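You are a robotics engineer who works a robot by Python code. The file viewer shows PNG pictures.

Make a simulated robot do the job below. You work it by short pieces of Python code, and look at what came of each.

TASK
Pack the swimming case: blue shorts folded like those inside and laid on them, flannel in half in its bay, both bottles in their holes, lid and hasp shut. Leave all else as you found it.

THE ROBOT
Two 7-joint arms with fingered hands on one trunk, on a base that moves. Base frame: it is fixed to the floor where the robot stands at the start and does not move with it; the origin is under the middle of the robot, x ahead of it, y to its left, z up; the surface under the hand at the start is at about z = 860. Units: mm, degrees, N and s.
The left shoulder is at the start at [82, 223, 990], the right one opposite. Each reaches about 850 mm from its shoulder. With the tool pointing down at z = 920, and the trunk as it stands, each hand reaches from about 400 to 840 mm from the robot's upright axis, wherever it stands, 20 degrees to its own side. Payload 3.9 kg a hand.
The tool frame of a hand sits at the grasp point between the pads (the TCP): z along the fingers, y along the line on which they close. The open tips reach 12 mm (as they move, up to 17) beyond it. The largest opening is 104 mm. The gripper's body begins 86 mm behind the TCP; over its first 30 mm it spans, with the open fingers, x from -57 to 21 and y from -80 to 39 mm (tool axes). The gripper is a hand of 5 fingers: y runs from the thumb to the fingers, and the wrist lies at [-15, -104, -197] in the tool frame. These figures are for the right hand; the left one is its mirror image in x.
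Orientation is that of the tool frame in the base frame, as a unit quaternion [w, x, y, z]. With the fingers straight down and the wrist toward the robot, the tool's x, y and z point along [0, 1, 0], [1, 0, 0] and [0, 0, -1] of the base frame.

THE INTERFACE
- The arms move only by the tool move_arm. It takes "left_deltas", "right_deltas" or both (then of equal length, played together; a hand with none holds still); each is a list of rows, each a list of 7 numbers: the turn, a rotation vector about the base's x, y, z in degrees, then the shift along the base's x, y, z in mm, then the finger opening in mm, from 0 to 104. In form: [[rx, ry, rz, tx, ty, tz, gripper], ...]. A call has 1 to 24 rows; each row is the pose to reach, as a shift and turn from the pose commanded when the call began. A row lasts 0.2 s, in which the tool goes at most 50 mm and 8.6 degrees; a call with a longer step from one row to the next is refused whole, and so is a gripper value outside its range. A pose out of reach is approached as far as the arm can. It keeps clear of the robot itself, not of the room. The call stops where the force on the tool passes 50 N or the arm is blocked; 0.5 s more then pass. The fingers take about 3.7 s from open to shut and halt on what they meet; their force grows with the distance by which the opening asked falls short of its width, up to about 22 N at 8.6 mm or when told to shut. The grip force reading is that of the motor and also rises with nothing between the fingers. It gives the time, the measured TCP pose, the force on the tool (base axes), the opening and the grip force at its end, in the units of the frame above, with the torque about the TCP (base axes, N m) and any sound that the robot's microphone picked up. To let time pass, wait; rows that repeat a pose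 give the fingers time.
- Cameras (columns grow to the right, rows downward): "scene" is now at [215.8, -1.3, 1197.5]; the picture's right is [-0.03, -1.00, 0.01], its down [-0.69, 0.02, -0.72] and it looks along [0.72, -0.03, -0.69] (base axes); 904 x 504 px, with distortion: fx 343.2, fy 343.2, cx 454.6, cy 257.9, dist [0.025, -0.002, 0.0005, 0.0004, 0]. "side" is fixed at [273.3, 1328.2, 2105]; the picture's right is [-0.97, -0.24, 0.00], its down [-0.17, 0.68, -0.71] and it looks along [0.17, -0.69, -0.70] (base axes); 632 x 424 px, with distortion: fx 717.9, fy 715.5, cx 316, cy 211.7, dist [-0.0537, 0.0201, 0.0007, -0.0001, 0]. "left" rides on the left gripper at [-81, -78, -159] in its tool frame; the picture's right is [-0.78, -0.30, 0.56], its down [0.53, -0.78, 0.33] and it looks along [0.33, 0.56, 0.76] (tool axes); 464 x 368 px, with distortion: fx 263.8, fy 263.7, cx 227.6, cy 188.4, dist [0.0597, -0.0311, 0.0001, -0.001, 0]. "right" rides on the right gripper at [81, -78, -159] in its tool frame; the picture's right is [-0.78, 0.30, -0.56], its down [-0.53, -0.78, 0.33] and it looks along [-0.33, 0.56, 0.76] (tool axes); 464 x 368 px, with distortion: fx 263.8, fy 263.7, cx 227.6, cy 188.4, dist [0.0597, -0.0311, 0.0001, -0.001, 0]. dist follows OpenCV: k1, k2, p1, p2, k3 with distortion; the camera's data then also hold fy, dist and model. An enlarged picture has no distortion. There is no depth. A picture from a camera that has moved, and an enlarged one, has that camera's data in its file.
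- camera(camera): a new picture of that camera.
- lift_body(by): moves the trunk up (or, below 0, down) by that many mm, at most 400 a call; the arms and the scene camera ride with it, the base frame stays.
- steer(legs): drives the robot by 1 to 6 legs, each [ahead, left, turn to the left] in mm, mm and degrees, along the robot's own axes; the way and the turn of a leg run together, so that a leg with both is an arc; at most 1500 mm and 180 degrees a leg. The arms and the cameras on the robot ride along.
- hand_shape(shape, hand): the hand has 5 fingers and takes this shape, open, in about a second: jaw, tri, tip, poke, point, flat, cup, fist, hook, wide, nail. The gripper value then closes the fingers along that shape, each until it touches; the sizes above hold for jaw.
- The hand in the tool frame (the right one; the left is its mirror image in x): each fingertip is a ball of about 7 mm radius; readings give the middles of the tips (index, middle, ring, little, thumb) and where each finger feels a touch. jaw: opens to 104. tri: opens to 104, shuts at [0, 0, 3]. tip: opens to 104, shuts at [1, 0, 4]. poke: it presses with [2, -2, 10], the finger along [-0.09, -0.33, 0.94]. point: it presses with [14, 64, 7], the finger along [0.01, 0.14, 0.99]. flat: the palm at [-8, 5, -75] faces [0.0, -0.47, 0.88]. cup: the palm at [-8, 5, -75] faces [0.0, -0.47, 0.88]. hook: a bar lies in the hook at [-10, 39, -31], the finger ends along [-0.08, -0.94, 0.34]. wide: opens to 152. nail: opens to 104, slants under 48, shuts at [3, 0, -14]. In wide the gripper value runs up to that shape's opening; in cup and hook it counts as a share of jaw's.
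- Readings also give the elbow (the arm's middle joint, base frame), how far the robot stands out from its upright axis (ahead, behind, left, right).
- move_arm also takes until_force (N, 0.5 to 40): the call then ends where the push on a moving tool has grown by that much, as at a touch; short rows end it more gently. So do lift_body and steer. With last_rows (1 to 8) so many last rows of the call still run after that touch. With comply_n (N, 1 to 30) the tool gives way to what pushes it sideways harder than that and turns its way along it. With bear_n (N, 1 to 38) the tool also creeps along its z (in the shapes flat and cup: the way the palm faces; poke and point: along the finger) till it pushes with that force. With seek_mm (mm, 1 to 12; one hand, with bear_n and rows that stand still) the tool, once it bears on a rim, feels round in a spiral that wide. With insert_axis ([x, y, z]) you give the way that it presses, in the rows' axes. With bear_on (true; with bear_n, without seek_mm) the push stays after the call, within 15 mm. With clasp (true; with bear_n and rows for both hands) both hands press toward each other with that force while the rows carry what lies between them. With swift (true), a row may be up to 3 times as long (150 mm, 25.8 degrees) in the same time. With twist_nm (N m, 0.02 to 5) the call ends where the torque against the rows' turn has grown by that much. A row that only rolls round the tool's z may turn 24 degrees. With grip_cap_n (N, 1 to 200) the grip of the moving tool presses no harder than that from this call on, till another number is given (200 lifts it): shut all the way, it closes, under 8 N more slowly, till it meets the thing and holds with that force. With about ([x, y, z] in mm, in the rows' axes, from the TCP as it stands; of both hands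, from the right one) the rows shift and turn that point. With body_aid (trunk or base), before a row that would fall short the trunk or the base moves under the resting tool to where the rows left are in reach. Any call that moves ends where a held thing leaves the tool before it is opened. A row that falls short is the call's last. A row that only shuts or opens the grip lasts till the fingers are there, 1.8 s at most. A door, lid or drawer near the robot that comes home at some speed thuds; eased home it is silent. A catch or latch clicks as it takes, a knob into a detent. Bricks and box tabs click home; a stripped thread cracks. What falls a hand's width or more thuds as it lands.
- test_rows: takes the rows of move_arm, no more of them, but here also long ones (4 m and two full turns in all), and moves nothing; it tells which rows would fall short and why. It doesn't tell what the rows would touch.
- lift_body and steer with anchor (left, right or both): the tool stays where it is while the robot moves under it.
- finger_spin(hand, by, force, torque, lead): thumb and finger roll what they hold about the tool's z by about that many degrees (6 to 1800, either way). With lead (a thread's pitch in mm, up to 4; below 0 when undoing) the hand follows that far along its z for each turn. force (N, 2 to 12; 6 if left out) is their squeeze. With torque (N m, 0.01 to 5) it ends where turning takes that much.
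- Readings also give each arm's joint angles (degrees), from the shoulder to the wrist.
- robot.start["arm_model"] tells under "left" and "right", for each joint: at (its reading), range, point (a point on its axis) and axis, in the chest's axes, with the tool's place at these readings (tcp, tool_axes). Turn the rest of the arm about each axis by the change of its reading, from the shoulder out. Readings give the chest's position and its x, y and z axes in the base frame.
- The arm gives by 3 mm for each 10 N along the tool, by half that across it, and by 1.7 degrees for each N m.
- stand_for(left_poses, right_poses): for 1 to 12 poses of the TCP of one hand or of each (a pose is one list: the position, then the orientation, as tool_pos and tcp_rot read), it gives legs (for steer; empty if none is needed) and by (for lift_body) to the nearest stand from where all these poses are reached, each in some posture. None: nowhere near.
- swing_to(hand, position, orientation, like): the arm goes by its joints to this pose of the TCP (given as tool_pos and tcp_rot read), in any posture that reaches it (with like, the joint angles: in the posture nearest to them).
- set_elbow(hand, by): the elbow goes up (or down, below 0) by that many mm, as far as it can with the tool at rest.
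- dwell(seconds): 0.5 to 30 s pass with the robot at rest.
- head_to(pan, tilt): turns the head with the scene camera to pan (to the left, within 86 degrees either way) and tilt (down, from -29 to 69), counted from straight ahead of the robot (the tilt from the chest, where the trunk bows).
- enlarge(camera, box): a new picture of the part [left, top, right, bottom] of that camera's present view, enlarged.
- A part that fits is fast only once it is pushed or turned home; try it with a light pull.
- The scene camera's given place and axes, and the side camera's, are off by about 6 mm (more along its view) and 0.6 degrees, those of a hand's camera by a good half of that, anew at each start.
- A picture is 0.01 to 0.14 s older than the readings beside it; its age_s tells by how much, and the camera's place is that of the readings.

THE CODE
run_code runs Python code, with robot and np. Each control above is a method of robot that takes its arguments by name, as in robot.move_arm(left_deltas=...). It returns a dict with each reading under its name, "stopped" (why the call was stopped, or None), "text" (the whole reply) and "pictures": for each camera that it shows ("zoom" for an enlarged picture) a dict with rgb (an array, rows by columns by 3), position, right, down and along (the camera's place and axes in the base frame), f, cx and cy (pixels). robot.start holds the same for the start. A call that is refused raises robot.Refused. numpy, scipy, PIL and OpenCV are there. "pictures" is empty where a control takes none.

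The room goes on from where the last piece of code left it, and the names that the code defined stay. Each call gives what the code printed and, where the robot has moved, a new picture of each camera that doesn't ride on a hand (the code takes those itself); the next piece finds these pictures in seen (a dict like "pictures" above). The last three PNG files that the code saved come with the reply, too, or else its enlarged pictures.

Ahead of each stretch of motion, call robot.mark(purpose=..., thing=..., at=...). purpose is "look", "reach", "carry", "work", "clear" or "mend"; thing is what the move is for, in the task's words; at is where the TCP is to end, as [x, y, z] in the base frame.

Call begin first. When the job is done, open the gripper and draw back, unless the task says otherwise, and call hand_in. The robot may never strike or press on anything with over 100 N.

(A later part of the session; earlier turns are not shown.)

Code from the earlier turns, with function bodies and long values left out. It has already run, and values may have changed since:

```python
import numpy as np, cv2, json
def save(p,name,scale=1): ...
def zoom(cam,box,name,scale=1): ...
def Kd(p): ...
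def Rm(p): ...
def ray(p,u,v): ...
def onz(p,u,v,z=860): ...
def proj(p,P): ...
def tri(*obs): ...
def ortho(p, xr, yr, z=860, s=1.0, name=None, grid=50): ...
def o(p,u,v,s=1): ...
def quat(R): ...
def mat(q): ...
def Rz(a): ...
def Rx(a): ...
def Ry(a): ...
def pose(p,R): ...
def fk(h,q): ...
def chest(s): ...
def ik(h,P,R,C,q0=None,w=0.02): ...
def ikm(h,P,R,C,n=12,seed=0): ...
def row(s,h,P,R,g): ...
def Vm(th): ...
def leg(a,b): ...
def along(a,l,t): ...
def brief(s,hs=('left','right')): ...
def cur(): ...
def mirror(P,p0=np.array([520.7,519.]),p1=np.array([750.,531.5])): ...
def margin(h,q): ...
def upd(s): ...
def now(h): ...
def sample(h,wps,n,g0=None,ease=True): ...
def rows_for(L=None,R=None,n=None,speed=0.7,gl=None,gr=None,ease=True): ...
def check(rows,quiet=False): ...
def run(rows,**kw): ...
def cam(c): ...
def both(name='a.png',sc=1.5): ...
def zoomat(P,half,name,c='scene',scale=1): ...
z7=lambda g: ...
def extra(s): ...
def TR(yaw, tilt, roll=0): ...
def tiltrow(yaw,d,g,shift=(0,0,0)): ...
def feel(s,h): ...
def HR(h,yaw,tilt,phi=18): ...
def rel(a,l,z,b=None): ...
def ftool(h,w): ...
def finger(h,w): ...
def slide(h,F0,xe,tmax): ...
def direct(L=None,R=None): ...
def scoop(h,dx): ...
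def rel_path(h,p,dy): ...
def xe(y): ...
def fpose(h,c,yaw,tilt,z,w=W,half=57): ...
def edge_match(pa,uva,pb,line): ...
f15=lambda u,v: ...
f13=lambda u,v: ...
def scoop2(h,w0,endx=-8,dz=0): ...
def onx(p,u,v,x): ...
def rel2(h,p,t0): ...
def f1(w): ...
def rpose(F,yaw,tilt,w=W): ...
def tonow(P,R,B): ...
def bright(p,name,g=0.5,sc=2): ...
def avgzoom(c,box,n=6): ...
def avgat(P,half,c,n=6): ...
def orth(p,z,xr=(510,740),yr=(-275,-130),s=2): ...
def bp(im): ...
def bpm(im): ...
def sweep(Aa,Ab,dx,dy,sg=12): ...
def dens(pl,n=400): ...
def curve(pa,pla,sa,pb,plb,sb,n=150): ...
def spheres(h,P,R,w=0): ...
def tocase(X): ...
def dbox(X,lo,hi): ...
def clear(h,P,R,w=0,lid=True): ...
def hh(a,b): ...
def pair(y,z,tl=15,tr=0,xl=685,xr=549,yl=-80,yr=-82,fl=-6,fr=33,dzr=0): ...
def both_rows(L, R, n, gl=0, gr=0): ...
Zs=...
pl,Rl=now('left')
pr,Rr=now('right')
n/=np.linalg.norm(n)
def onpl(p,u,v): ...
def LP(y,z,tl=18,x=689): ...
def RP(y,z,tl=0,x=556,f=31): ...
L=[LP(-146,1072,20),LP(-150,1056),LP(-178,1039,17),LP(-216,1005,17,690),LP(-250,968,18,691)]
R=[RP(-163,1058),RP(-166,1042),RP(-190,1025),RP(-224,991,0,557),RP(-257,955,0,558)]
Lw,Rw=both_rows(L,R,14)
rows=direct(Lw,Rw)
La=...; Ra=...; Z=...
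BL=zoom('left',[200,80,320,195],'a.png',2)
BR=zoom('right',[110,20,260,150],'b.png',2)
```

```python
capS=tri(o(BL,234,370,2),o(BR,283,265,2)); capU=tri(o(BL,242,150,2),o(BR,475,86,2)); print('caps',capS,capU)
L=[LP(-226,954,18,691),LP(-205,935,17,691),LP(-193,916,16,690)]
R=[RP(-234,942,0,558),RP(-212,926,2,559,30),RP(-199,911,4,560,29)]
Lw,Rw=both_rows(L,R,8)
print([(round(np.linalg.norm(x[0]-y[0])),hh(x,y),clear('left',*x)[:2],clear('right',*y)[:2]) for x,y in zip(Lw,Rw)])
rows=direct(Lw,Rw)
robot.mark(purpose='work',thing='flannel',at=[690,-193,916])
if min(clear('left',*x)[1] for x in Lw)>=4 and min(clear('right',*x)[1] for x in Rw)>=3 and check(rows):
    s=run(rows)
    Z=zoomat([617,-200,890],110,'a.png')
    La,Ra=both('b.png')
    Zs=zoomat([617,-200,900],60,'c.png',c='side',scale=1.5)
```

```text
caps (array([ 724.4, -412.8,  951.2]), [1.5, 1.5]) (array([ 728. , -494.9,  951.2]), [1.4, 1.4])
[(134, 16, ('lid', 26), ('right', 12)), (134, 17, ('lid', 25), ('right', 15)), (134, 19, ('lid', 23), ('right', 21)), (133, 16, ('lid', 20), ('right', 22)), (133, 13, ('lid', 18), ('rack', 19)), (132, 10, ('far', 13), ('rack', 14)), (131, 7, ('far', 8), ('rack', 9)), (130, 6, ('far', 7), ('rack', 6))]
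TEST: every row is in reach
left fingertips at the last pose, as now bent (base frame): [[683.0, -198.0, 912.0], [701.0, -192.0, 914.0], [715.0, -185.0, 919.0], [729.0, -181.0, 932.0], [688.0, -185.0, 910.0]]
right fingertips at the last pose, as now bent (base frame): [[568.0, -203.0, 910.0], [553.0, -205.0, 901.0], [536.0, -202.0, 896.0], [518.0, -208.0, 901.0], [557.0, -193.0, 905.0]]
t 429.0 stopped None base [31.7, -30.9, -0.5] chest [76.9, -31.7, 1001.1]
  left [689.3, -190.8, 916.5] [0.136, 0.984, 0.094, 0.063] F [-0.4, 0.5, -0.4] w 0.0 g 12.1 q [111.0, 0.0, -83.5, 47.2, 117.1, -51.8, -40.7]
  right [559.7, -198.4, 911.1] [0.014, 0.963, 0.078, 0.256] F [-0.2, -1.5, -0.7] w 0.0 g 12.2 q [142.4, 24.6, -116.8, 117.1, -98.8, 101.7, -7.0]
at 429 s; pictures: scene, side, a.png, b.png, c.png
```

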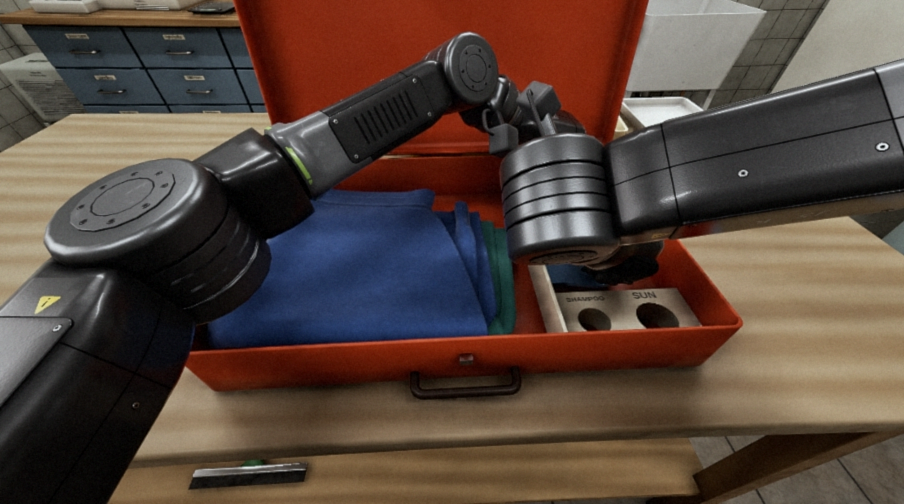

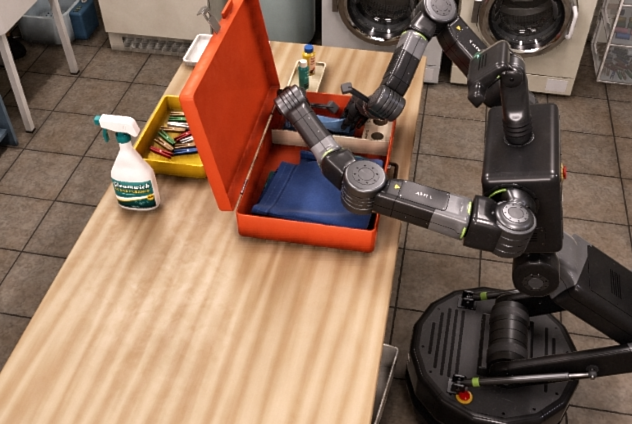

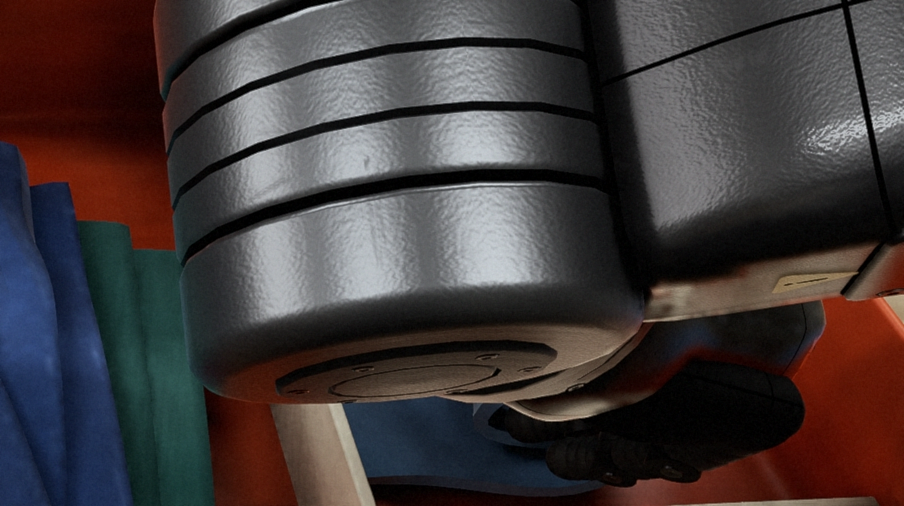

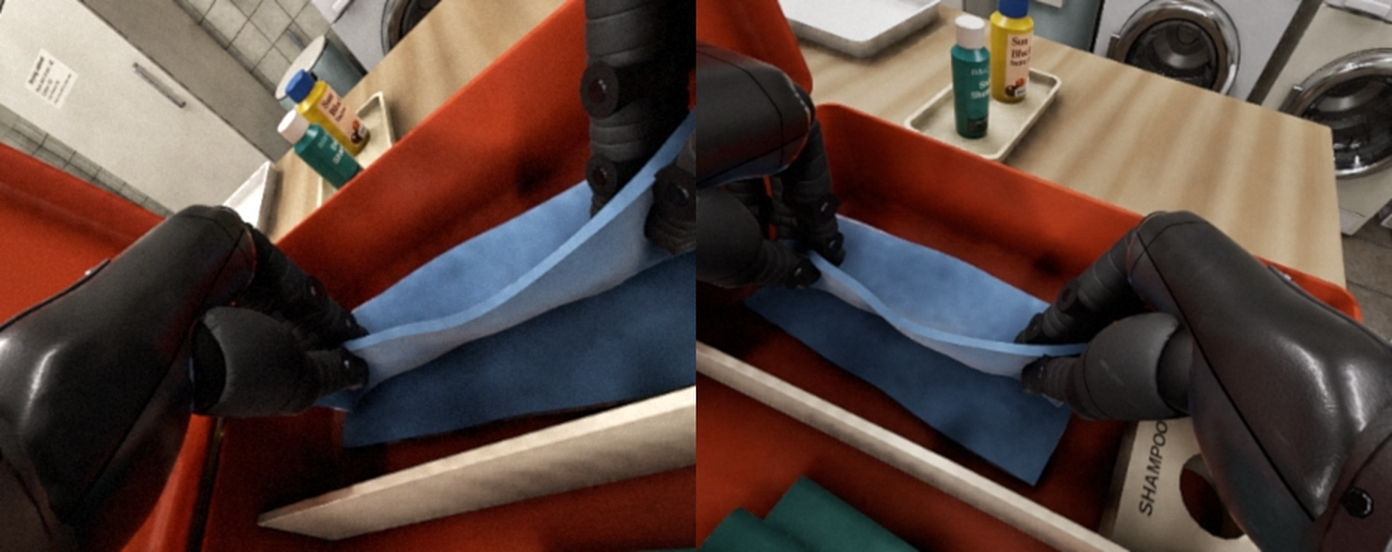

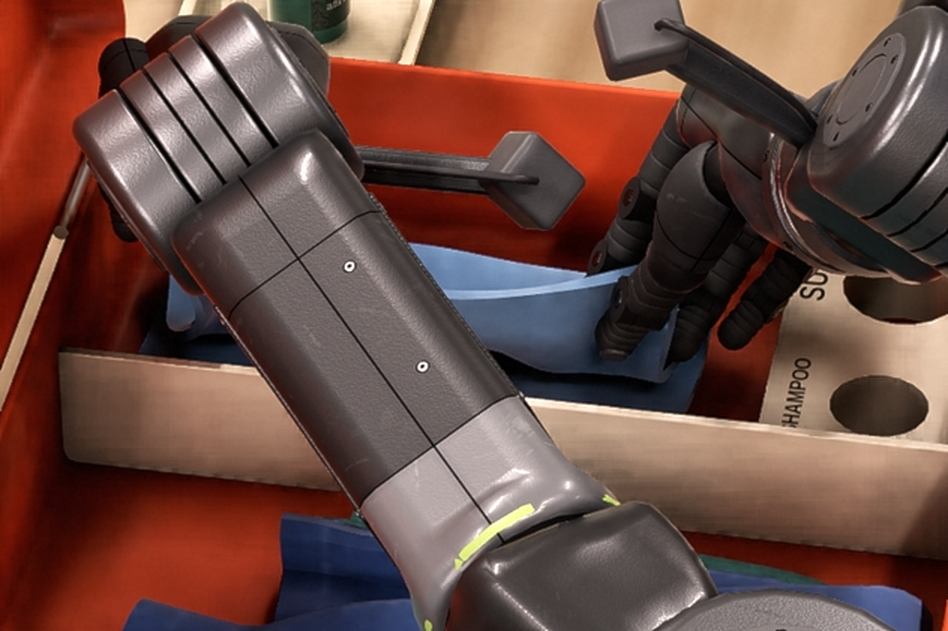

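```python
print('lower far',tri(o(La,345,447,1.5),o(Ra,48,303,1.5)),'near',onz(*o(Ra,338,485,1.5),870).round())
print('lower edge',[onz(*o(Ra,u,v,1.5),870).round() for u,v in ((48,303),(130,358),(220,412),(280,448),(338,485))])
for z in (880,886): print('fold',z,[onz(*o(Ra,u,v,1.5),z).round() for u,v in ((145,215),(210,245),(280,270),(350,305))],[onz(*o(La,u,v,1.5),z).round() for u,v in ((380,295),(450,250),(520,213),(588,180))])
print('top edge',curve(La,[(380,337),(440,322),(500,297),(560,248),(620,200),(670,140)],1.5,Ra,[(110,252),(150,280),(195,318),(240,338),(300,349),(345,350),(385,347)],1.5))
```

```text
lower far (array([ 730.5, -169.4,  870.2]), [1.9, 1.9]) near [ 535. -158.  870.]
lower edge [array([ 728., -170.,  870.]), array([ 665., -164.,  870.]), array([ 606., -161.,  870.]), array([ 569., -160.,  870.]), array([ 535., -158.,  870.])]
fold 880 [array([ 725., -247.,  880.]), array([ 673., -247.,  880.]), array([ 624., -252.,  880.]), array([ 572., -250.,  880.])] [array([ 695., -253.,  880.]), array([ 642., -258.,  880.]), array([ 601., -257.,  880.]), array([ 570., -254.,  880.])]
fold 886 [array([ 719., -243.,  886.]), array([ 669., -243.,  886.]), array([ 621., -248.,  886.]), array([ 571., -246.,  886.])] [array([ 690., -247.,  886.]), array([ 640., -251.,  886.]), array([ 600., -250.,  886.]), array([ 570., -248.,  886.])]
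top edge [[ 6.634e+02 -1.874e+02  9.217e+02  4.000e-01]
 [ 6.337e+02 -1.809e+02  9.225e+02  4.000e-01]
 [ 6.089e+02 -1.783e+02  9.251e+02  2.000e-01]
 [ 5.853e+02 -1.774e+02  9.360e+02  2.000e-01]
 [ 5.675e+02 -1.842e+02  9.354e+02  0.000e+00]
 [ 5.526e+02 -1.878e+02  9.431e+02  1.000e-01]]
at 429 s; pictures: none, as the robot has not moved
```

```python
A1=avgzoom('left',[220,100,464,294],6); A2=avgzoom('right',[20,120,270,318],6)
bright(A1,'a.png',0.6,2.3); bright(A2,'b.png',0.6,2.3)
zs=np.arange(864,925,1.5)
best=[]
for dx,dy in ((0,0),(0,-2),(0,-4),(0,2),(0,4)):
    S=sweep(A2,A1,dx,dy,sg=10); best.append((S.max(0)[100:330,150:250].mean(),dx,dy,S)); print(dx,dy,round(best[-1][0],3))
best.sort(key=lambda t:-t[0]); S=best[0][3]; H=zs[S.argmax(0)]; Cf=S.max(0)
print('      ',[int(-130-c/2) for c in range(60,270,14)])
for r in range(70,370,24): print(int(740-r/2),[int(H[r,c]) if Cf[r,c]>0.45 else 0 for c in range(60,270,14)])
```

```text
0 0 0.394
0 -2 0.41
0 -4 0.404
0 2 0.378
0 4 0.366
       [-160, -167, -174, -181, -188, -195, -202, -209, -216, -223, -230, -237, -244, -251, -258]
705 [0, 0, 0, 882, 876, 870, 865, 868, 865, 0, 889, 888, 885, 0, 0]
693 [0, 889, 0, 0, 871, 868, 865, 879, 0, 0, 894, 892, 886, 0, 0]
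681 [0, 0, 0, 0, 0, 873, 873, 877, 879, 0, 0, 0, 0, 0, 0]
669 [0, 864, 864, 864, 918, 916, 880, 877, 0, 871, 868, 889, 889, 880, 0]
657 [0, 0, 0, 0, 916, 916, 915, 871, 868, 867, 865, 894, 891, 883, 0]
645 [0, 0, 0, 0, 913, 913, 876, 873, 0, 0, 0, 874, 889, 885, 0]
633 [0, 0, 919, 915, 913, 883, 879, 0, 0, 0, 0, 0, 886, 885, 0]
621 [0, 0, 894, 891, 888, 0, 0, 864, 0, 0, 0, 0, 883, 883, 0]
609 [0, 0, 894, 891, 889, 0, 0, 879, 0, 0, 0, 0, 888, 883, 0]
597 [876, 864, 864, 889, 919, 918, 0, 0, 0, 0, 0, 0, 0, 864, 864]
585 [864, 864, 864, 891, 921, 919, 0, 0, 0, 0, 0, 0, 873, 867, 864]
573 [0, 864, 0, 864, 922, 922, 922, 0, 0, 0, 0, 0, 883, 0, 0]
561 [0, 0, 0, 0, 924, 924, 0, 0, 0, 0, 0, 0, 0, 0, 0]
at 429 s; pictures: a.png, b.png
```

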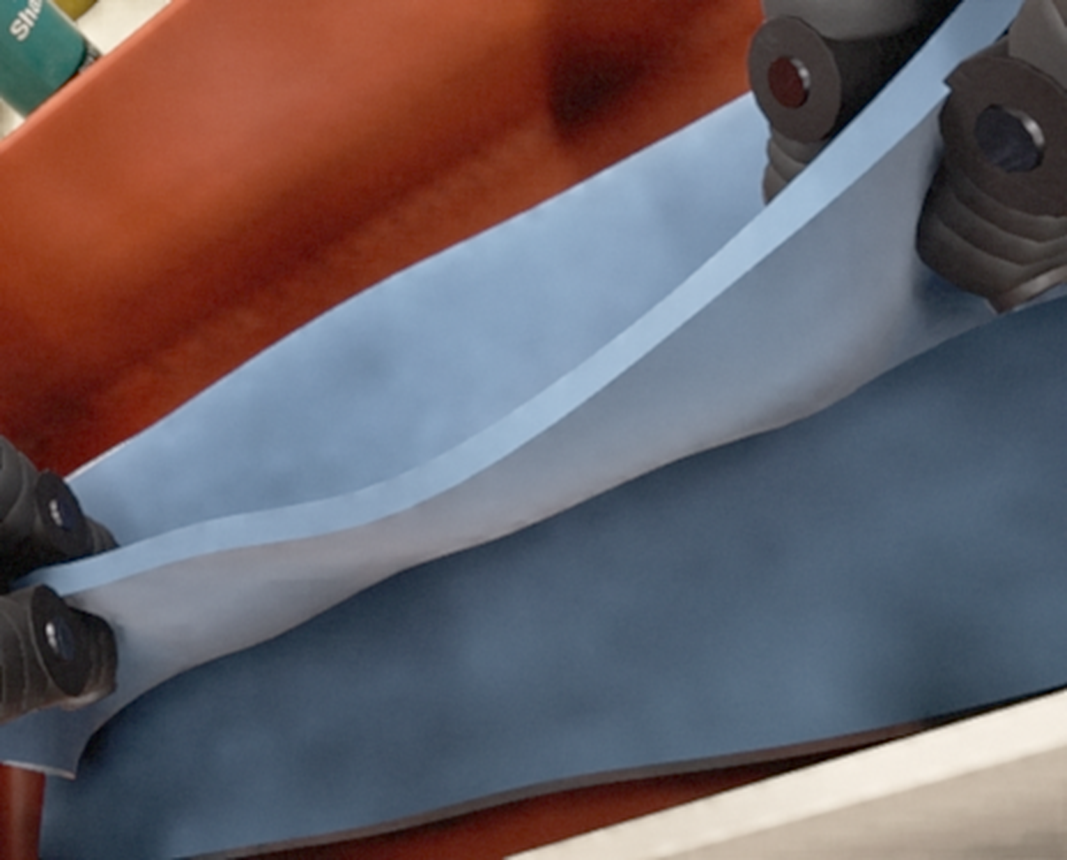

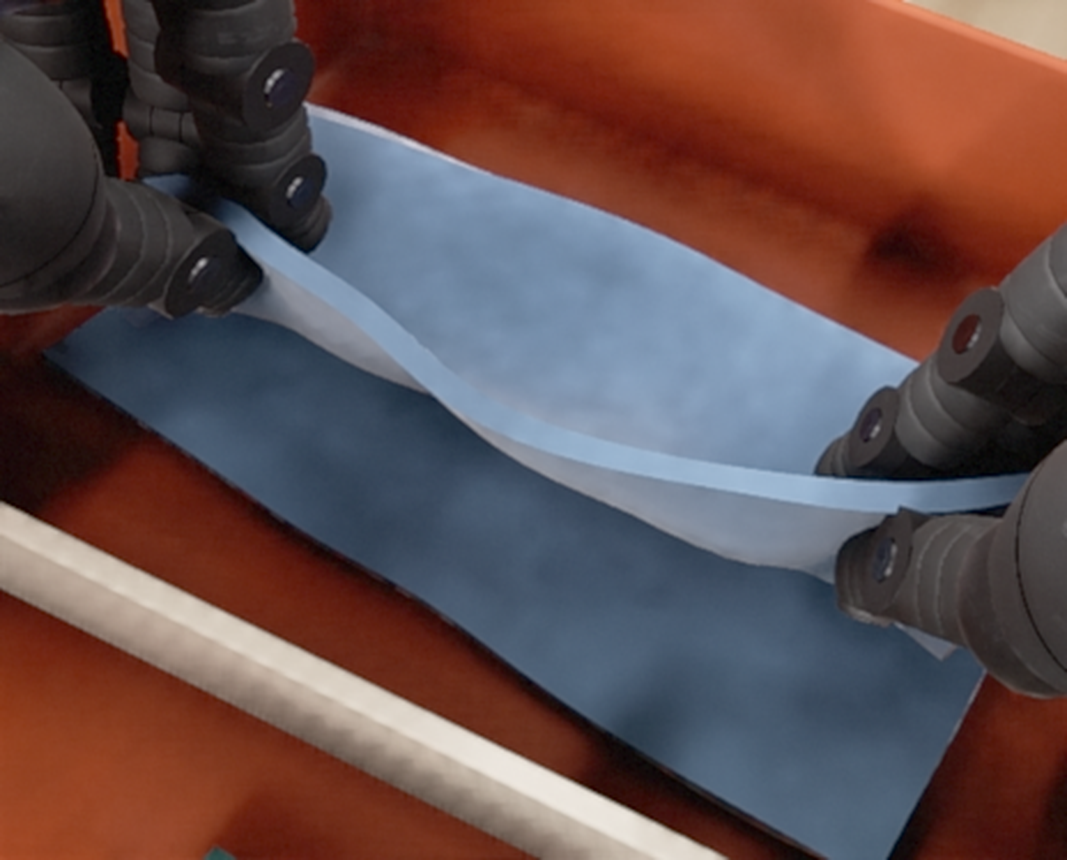

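```python
L=[LP(-200,916,16,690),LP(-207,914,16,691)]
R=[RP(-201,911,4,559,29),RP(-204,911,4,559,29)]
print([(hh(x,y),clear('left',*x)[:2],clear('right',*y)[:2]) for x,y in zip(L,R)])
robot.mark(purpose='work',thing='flannel',at=[691,-207,914])
s=run(direct(L,R))
La,Ra=both('b.png')
```

```text
[(5, ('far', 8), ('rack', 6)), (7, ('far', 7), ('rack', 5))]
t 429.8 stopped None base [31.7, -30.9, -0.5] chest [77.0, -32.1, 1001.1]
  left [690.9, -207.3, 913.4] [0.135, 0.985, 0.093, 0.062] F [-0.4, 0.6, -0.2] w 0.0 g 12.0 q [110.6, -3.5, -82.8, 42.8, 116.9, -52.3, -41.9]
  right [559.5, -204.1, 911.2] [0.018, 0.965, 0.075, 0.25] F [-0.2, -1.3, -0.7] w 0.0 g 12.3 q [142.6, 25.0, -117.0, 117.0, -98.5, 102.1, -7.7]
at 430 s; pictures: scene, side, b.png
```

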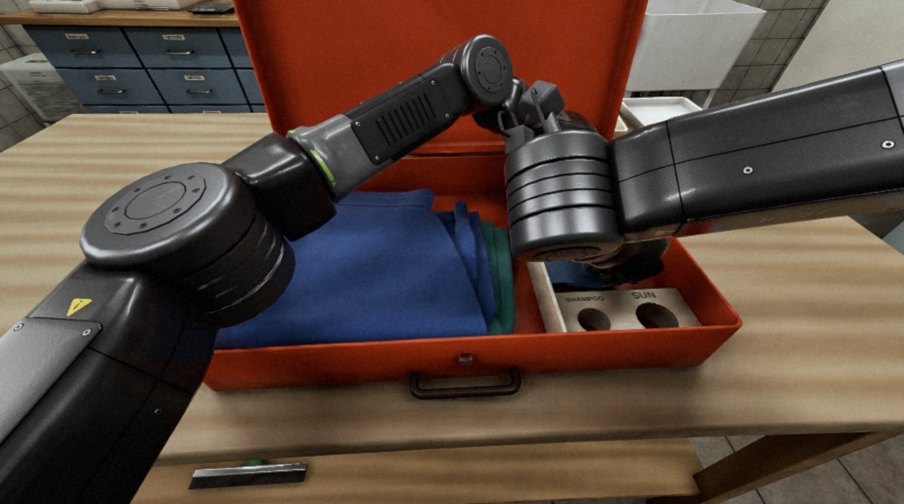

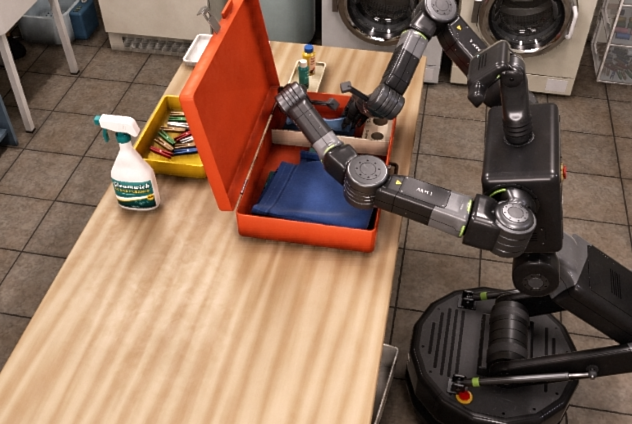

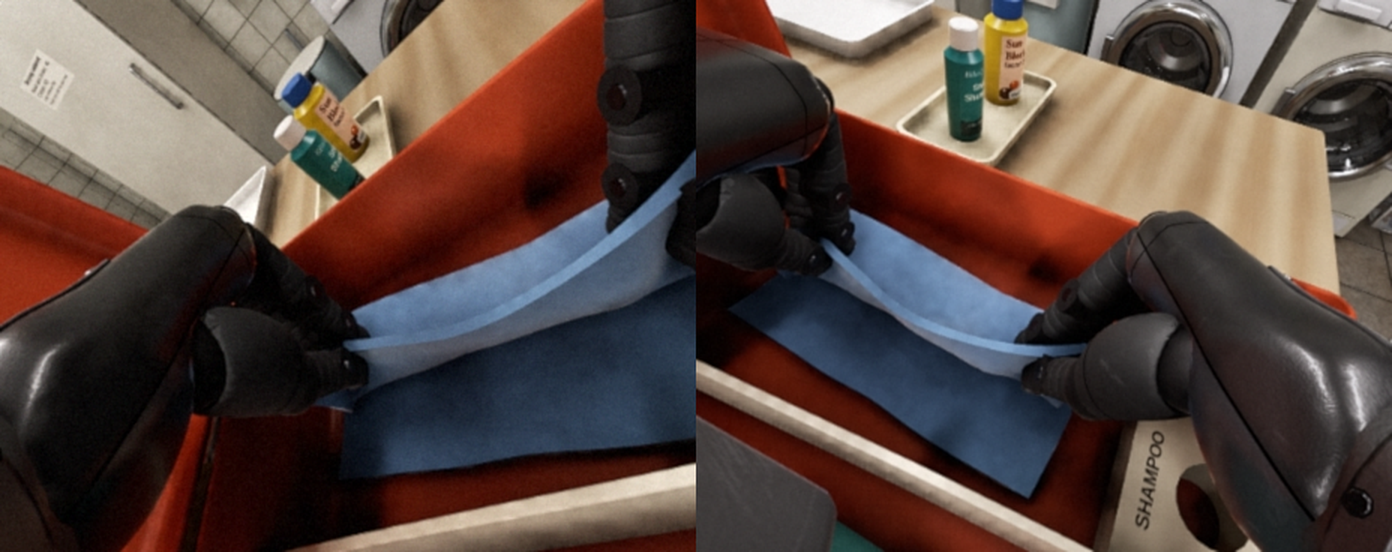

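```python
print('lower edge',[onz(*o(Ra,u,v,1.5),870).round() for u,v in ((32,308),(120,368),(210,428),(280,465),(333,497))])
for z in (878,884): print('fold',z,[onz(*o(Ra,u,v,1.5),z).round() for u,v in ((156,209),(220,243),(280,280),(345,310))],[onz(*o(La,u,v,1.5),z).round() for u,v in ((365,305),(450,270),(520,247),(600,202))])
print('top edge',curve(La,[(380,343),(440,336),(500,310),(560,275),(620,233),(670,187)],1.5,Ra,[(130,247),(160,275),(195,308),(240,332),(300,347),(345,351),(385,347)],1.5))
```

```text
lower edge [array([ 731., -170.,  870.]), array([ 665., -164.,  870.]), array([ 605., -158.,  870.]), array([ 565., -159.,  870.]), array([ 535., -158.,  870.])]
fold 878 [array([ 723., -263.,  878.]), array([ 669., -259.,  878.]), array([ 619., -253.,  878.]), array([ 573., -253.,  878.])] [array([ 708., -267.,  878.]), array([ 646., -259.,  878.]), array([ 609., -251.,  878.]), array([ 572., -254.,  878.])]
fold 884 [array([ 717., -259.,  884.]), array([ 665., -255.,  884.]), array([ 617., -248.,  884.]), array([ 572., -249.,  884.])] [array([ 703., -261.,  884.]), array([ 643., -254.,  884.]), array([ 607., -246.,  884.]), array([ 572., -248.,  884.])]
top edge [[ 6.661e+02 -2.018e+02  9.179e+02  3.000e-01]
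 [ 6.384e+02 -1.942e+02  9.159e+02  3.000e-01]
 [ 6.103e+02 -1.859e+02  9.283e+02  1.000e-01]
 [ 5.902e+02 -1.855e+02  9.329e+02  0.000e+00]
 [ 5.735e+02 -1.871e+02  9.369e+02  2.000e-01]
 [ 5.601e+02 -1.915e+02  9.390e+02  1.000e-01]]
at 430 s; pictures: none, as the robot has not moved
```

```python
prof=[(2,0,8),(5,1,14),(8,4,20),(11,10,26),(15,20,31),(19,35,35),(23,54,38),(27,74,40),(30,90,40)]
L=[LP(-207+dy*(1+dz/60),914+dz,16,690-dz*0.1)[:2]+(w,) for dy,dz,w in prof]
R=[RP(-204+dy*(1-dz/150),911+dz,4-dz/20,559-dz*0.2,29)[:2]+(w,) for dy,dz,w in prof]
print([(hh(x,y),clear('left',*x)[:2],clear('right',*y)[:2]) for x,y in zip(L,R)])
rows=direct(L,R)
robot.mark(purpose='clear',thing='flannel',at=[float(v) for v in L[-1][0]])
if check(rows):
    s=run(rows,grip_cap_n=200)
    La,Ra=both('b.png')
    Z=zoomat([625,-205,875],100,'a.png')
```

```text
[(6, ('far', 7), ('rack', 6)), (6, ('far', 7), ('rack', 7)), (7, ('far', 7), ('rack', 9)), (8, ('far', 11), ('rack', 14)), (10, ('lid', 18), ('rack', 22)), (15, ('lid', 22), ('div', 32)), (25, ('lid', 29), ('div', 48)), (40, ('lid', 35), ('div', 67)), (55, ('lid', 40), ('right', 79))]
TEST: every row is in reach
left fingertips at the last pose, as now bent (base frame): [[675.0, -139.0, 1000.0], [692.0, -132.0, 1002.0], [707.0, -126.0, 1007.0], [721.0, -122.0, 1021.0], [680.0, -126.0, 998.0]]
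right fingertips at the last pose, as now bent (base frame): [[549.0, -196.0, 999.0], [533.0, -198.0, 991.0], [517.0, -195.0, 986.0], [499.0, -200.0, 991.0], [538.0, -186.0, 995.0]]
t 432.1 stopped None base [31.7, -30.9, -0.5] chest [77.4, -31.5, 999.6]
  left [681.4, -131.1, 1004.4] [0.132, 0.985, 0.093, 0.067] F [-0.7, 0.6, -0.4] w 42.2 g 0.1 q [118.9, 7.4, -80.1, 51.3, 119.3, -60.6, -38.3]
  right [540.8, -192.2, 1000.9] [-0.023, 0.966, 0.07, 0.247] F [-0.6, -1.3, -0.7] w 38.5 g 0.0 q [151.5, 27.8, -108.8, 112.8, -88.1, 105.9, -16.4]
at 432 s; pictures: scene, side, b.png, a.png
```

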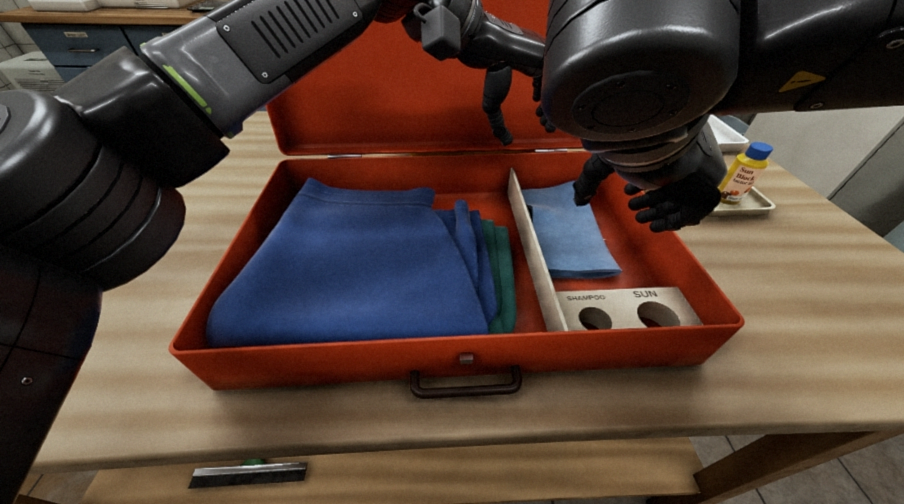

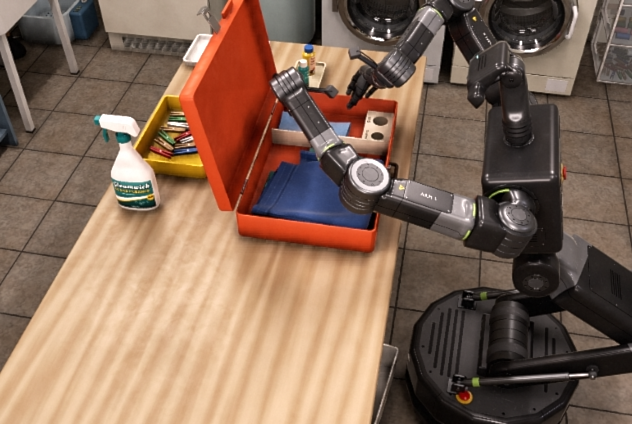

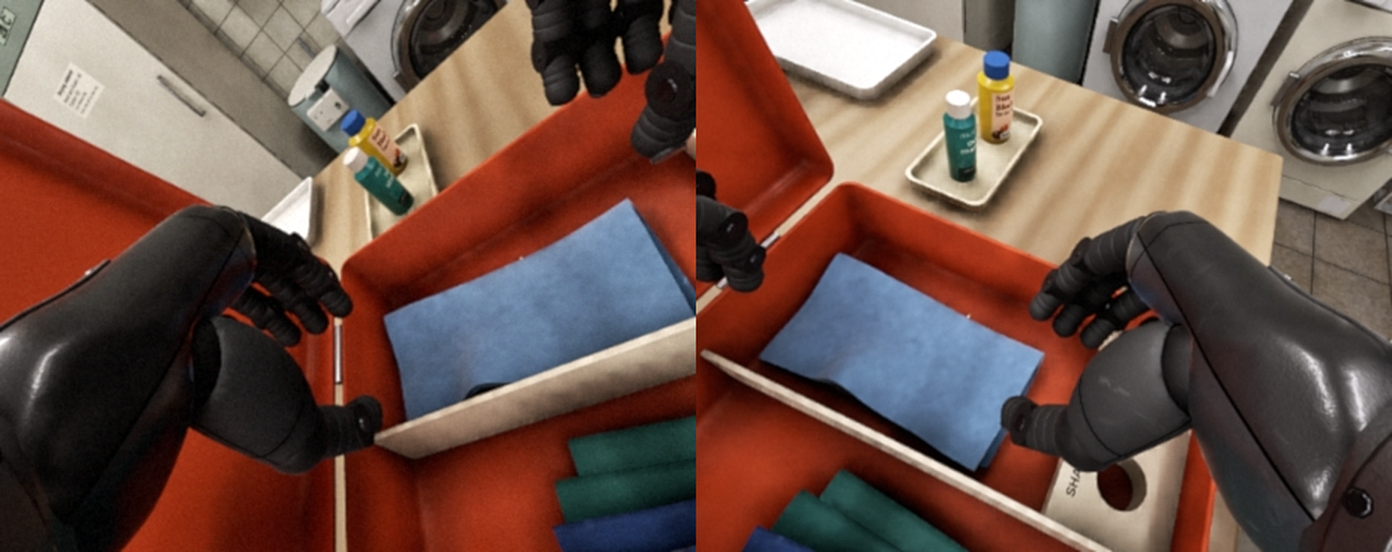

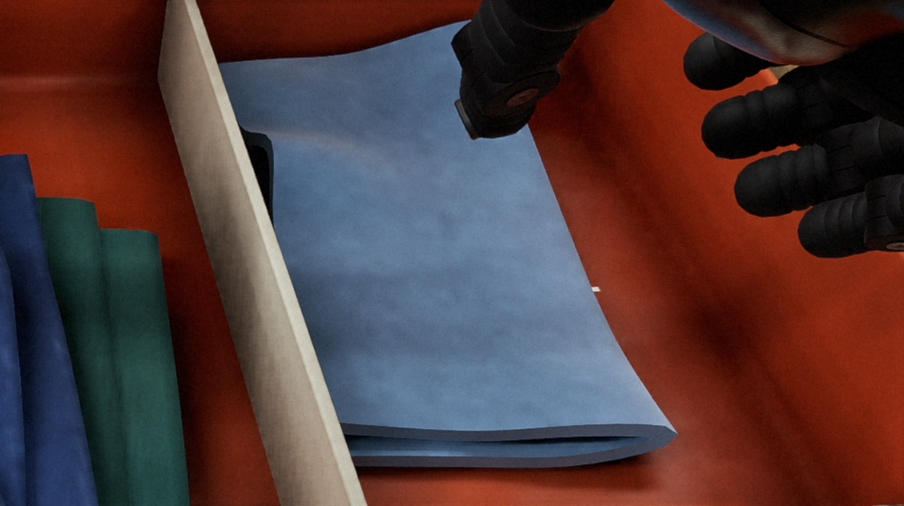

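```python
print('top',[onz(*o(Ra,u,v,1.5),874).round() for u,v in ((65,358),(125,380),(140,386),(200,425),(280,470))])
print('fold',[onz(*o(Ra,u,v,1.5),874).round() for u,v in ((143,253),(250,307),(348,354))])
print(tri(o(Ra,143,253,1.5),o(La,385,317,1.5)),tri(o(Ra,348,354,1.5),o(La,629,198,1.5),(Z,676,433)))
A2=avgzoom('right',[20,150,250,332],4); bright(A2,'a.png',0.55,2.3)
A1=avgzoom('left',[245,120,464,294],4); bright(A1,'b.png',0.55,2.3)
```

```text
top [array([ 732., -148.,  874.]), array([ 684., -154.,  874.]), array([ 672., -155.,  874.]), array([ 617., -152.,  874.]), array([ 551., -152.,  874.])]
fold [array([ 751., -251.,  874.]), array([ 639., -250.,  874.]), array([ 546., -251.,  874.])]
(array([ 744.4, -246.5,  885. ]), [1.4, 1.4]) (array([ 546.5, -248.1,  877.8]), [1.6, 1.6, 2.9])
at 432 s; pictures: a.png, b.png
```

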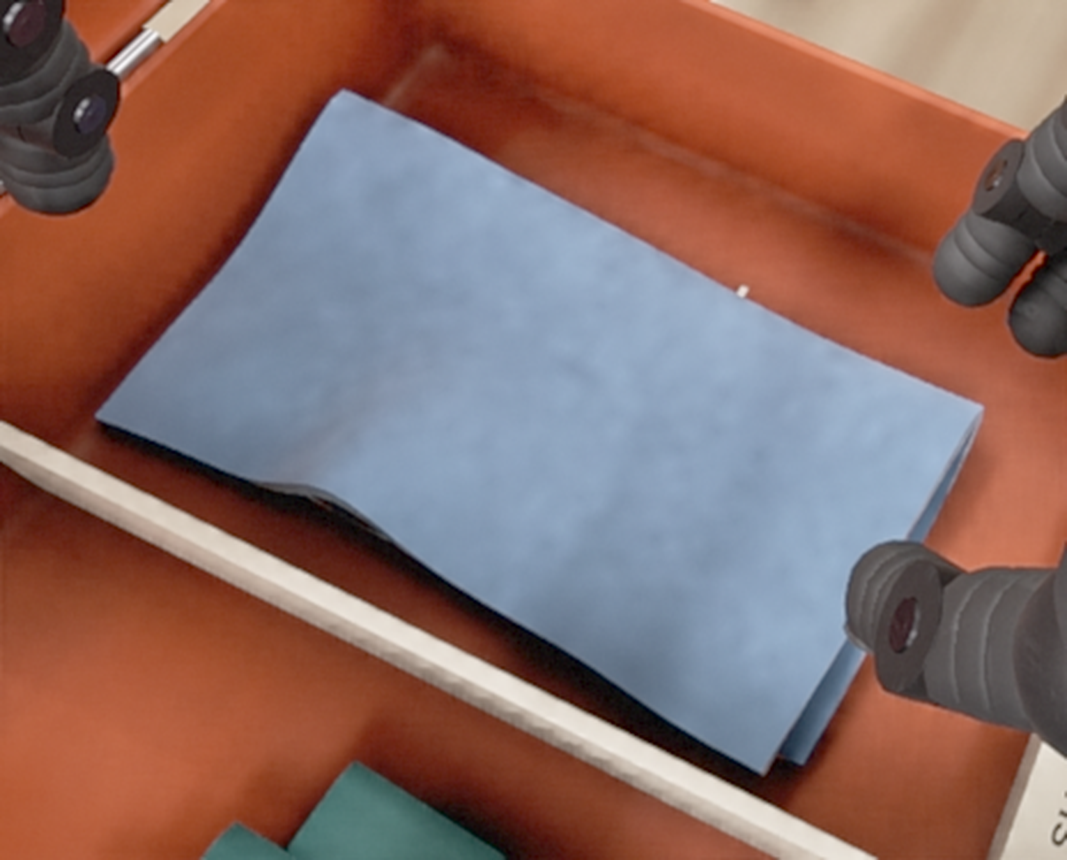

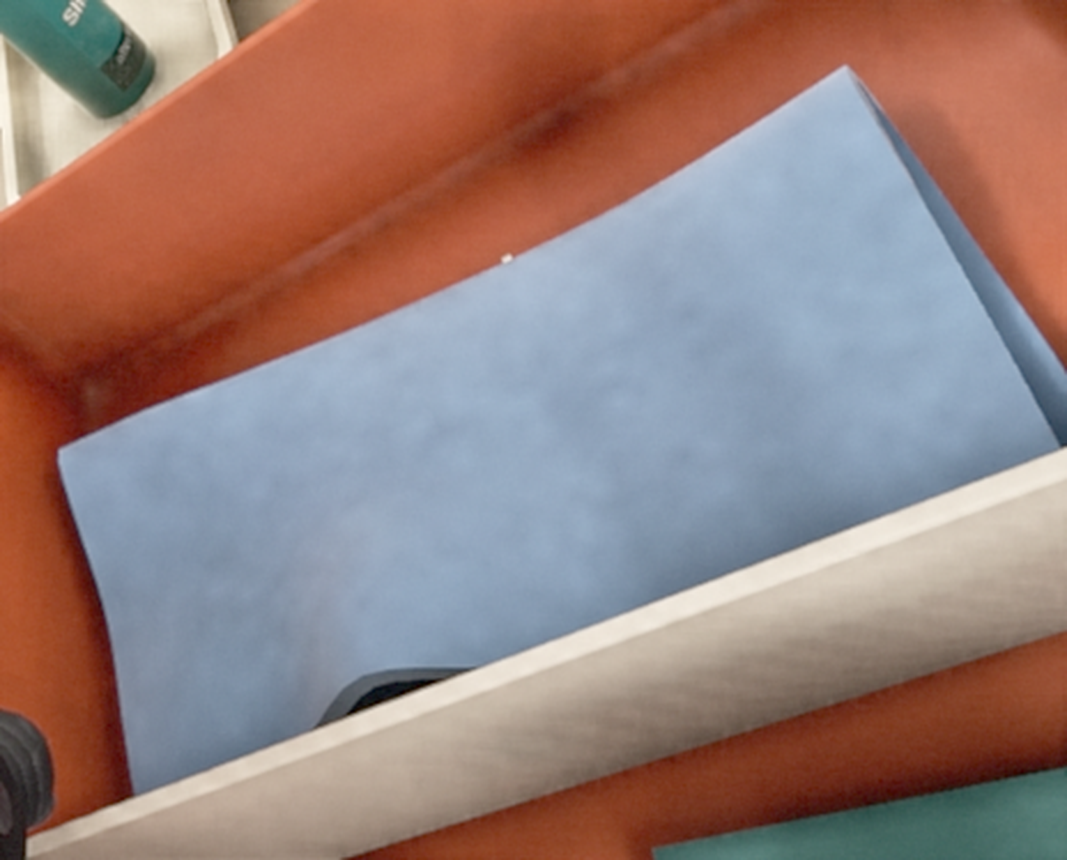

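```python
Rs_=TR(-40,0)
L=[([640,-50,1035],HR('left',-82,14,-4),55),([570,35,1050],HR('left',-84,11,-1),62),([535,65,1050],HR('left',-85,10,0),66),([525,70,1050],HR('left',-85,10,0),68)]
R=[([570,-198,985],HR('right',-62,0,14),36),([594,-196,945],Rs_,34),([596,-194,910],Rs_,34),([596,-194,889],Rs_,34)]
Lw,Rw=both_rows(L,R,11,gl=42,gr=38)
print([(hh(x,y),clear('left',*x)[1],clear('right',*y)[:2]) for x,y in zip(Lw,Rw)])
rows=direct(Lw,Rw)
robot.mark(purpose='work',thing='flannel',at=[580,-195,884])
if check(rows):
    s=run(rows)
    s=run({'right_deltas':[[0,0,0,0,0,-1.5,34],[0,0,0,0,0,-3,34],[0,0,0,0,0,-3.5,34]]},bear_n=2)
    s=run({'right_deltas':[[0,0,0,-x,-0.15*x,0,34] for x in (2,6,10,14,17,18)]},bear_n=2)
    La,Ra=both('b.png')
    Zs=zoomat([630,-200,880],50,'a.png',c='side',scale=1.5)
```

```text
[(58, 45, ('right', 77)), (65, 52, ('right', 75)), (71, 63, ('right', 71)), (58, 75, ('right', 67)), (44, 89, ('right', 63)), (39, 103, ('right', 58)), (46, 108, ('right', 52)), (52, 110, ('right', 46)), (69, 111, ('div', 37)), (91, 111, ('div', 24)), (104, 111, ('floor', 12))]
TEST: every row is in reach
left fingertips at the last pose, as now bent (base frame): [[521.0, 41.0, 1051.0], [538.0, 42.0, 1051.0], [554.0, 44.0, 1054.0], [570.0, 47.0, 1066.0], [522.0, 96.0, 1042.0]]
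right fingertips at the last pose, as now bent (base frame): [[620.0, -207.0, 885.0], [609.0, -220.0, 885.0], [599.0, -232.0, 889.0], [591.0, -245.0, 901.0], [575.0, -176.0, 886.0]]
t 435.7 stopped None base [31.7, -30.9, -0.5] chest [76.9, -30.6, 1000.2]
  left [524.5, 68.8, 1049.9] [0.086, 0.995, 0.043, 0.003] F [-0.2, 0.2, -0.3] w 66.2 g 0.0 q [125.4, 43.9, -76.4, 89.9, 130.6, -76.7, -29.6]
  right [595.7, -194.7, 889.0] [0.001, 0.908, 0.419, 0.001] F [-0.5, -0.4, 0.2] w 34.4 g 0.1 q [137.6, 29.6, -114.5, 104.2, -99.3, 89.1, -70.0]
t 436.6 stopped None base [31.7, -30.9, -0.5] chest [76.6, -30.4, 1000.3]
  right [595.8, -194.1, 885.0] [0.001, 0.908, 0.419, 0.002] F [-0.5, -0.6, 3.2] w 34.4 g 0.2 q [137.1, 29.5, -114.6, 104.4, -99.8, 88.9, -69.5]
t 438.4 stopped None base [31.7, -30.9, -0.5] chest [76.7, -30.4, 1000.3]
  right [578.1, -197.1, 885.2] [0.001, 0.907, 0.42, 0.002] F [0.6, -0.3, 2.8] w 33.3 g 0.0 q [138.1, 31.2, -114.3, 108.6, -99.5, 90.0, -67.4]
at 438 s; pictures: scene, side, b.png, a.png
```

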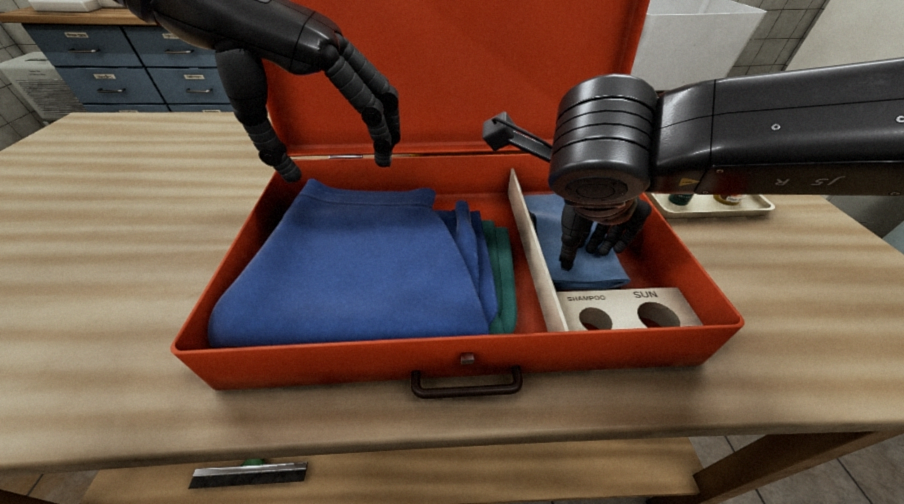

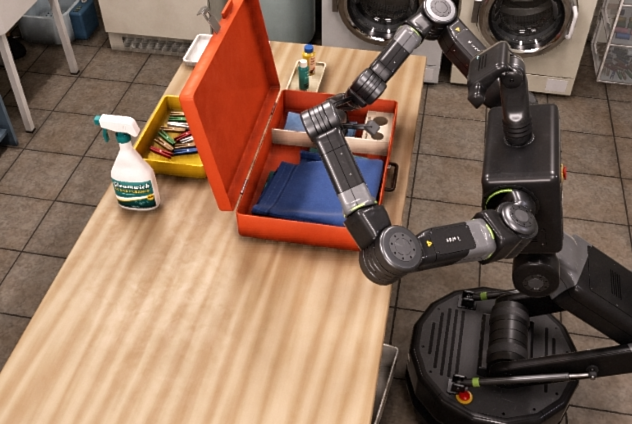

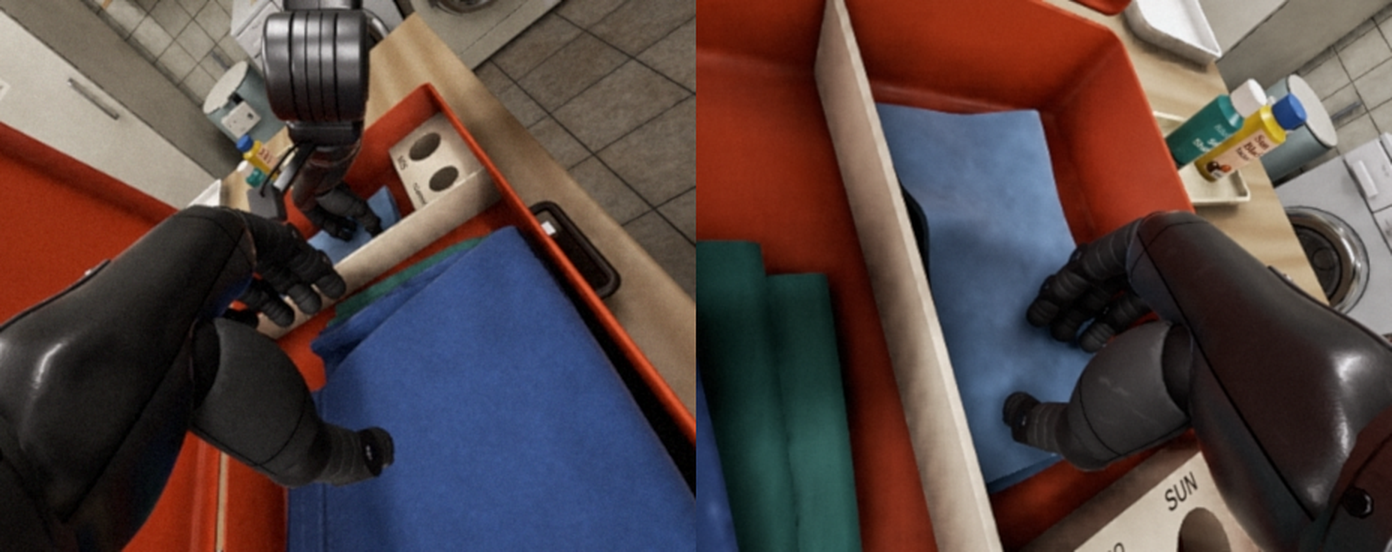

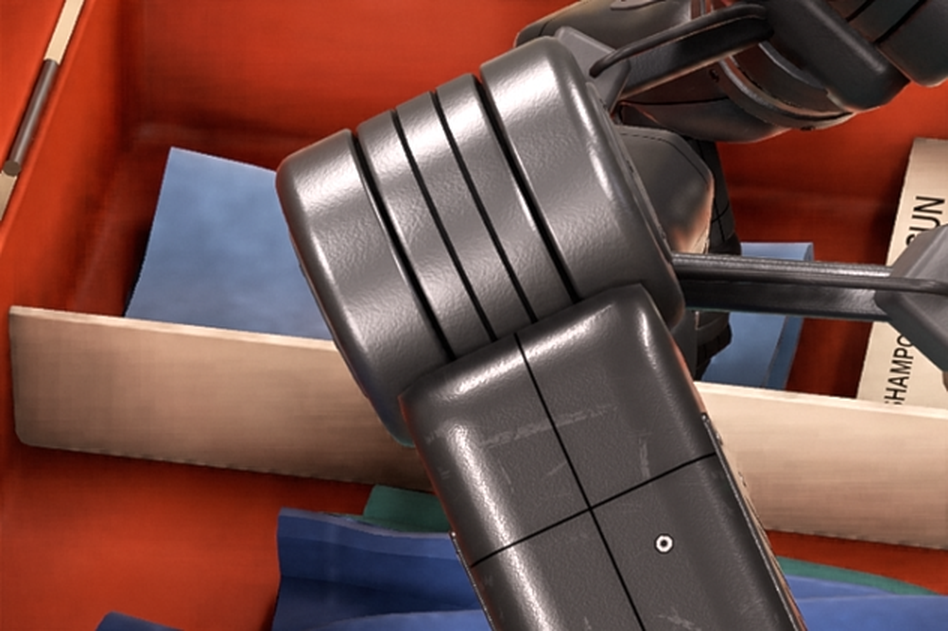

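```python
p0,R0=now('right'); Rb=TR(-28,0)
R=[(p0+[0,0,22],R0,34),([592,-212,975],TR(-38,0),38),([660,-315,1015],TR(-33,0),42),([718,-404,1005],Rb,44),([724,-412,985],Rb,44)]
rows=rows_for(R=R,n=13)
robot.mark(purpose='reach',thing='shampoo bottle',at=[724,-412,942])
if check(rows):
    s=run(rows)
    Ra=cam('right'); save(Ra,'a.png',2)
    Z=zoomat([600,-205,875],130,'b.png')
    Zs=zoomat([724,-440,930],30,'c.png',c='side',scale=1.5)
```

```text
TEST: every row is in reach
right fingertips at the last pose, as now bent (base frame): [[747.0, -417.0, 980.0], [740.0, -433.0, 979.0], [733.0, -448.0, 984.0], [728.0, -462.0, 996.0], [701.0, -400.0, 981.0]]
t 442.3 stopped None base [31.7, -30.9, -0.5] chest [76.9, -31.2, 1000.8]
  right [724.4, -411.4, 983.9] [-0.001, 0.857, 0.515, 0.0] F [-0.6, -0.3, 0.2] w 44.0 g 0.1 q [135.3, 41.1, -110.1, 62.8, -97.2, 75.7, -131.8]
at 442 s; pictures: scene, side, a.png, b.png, c.png
```

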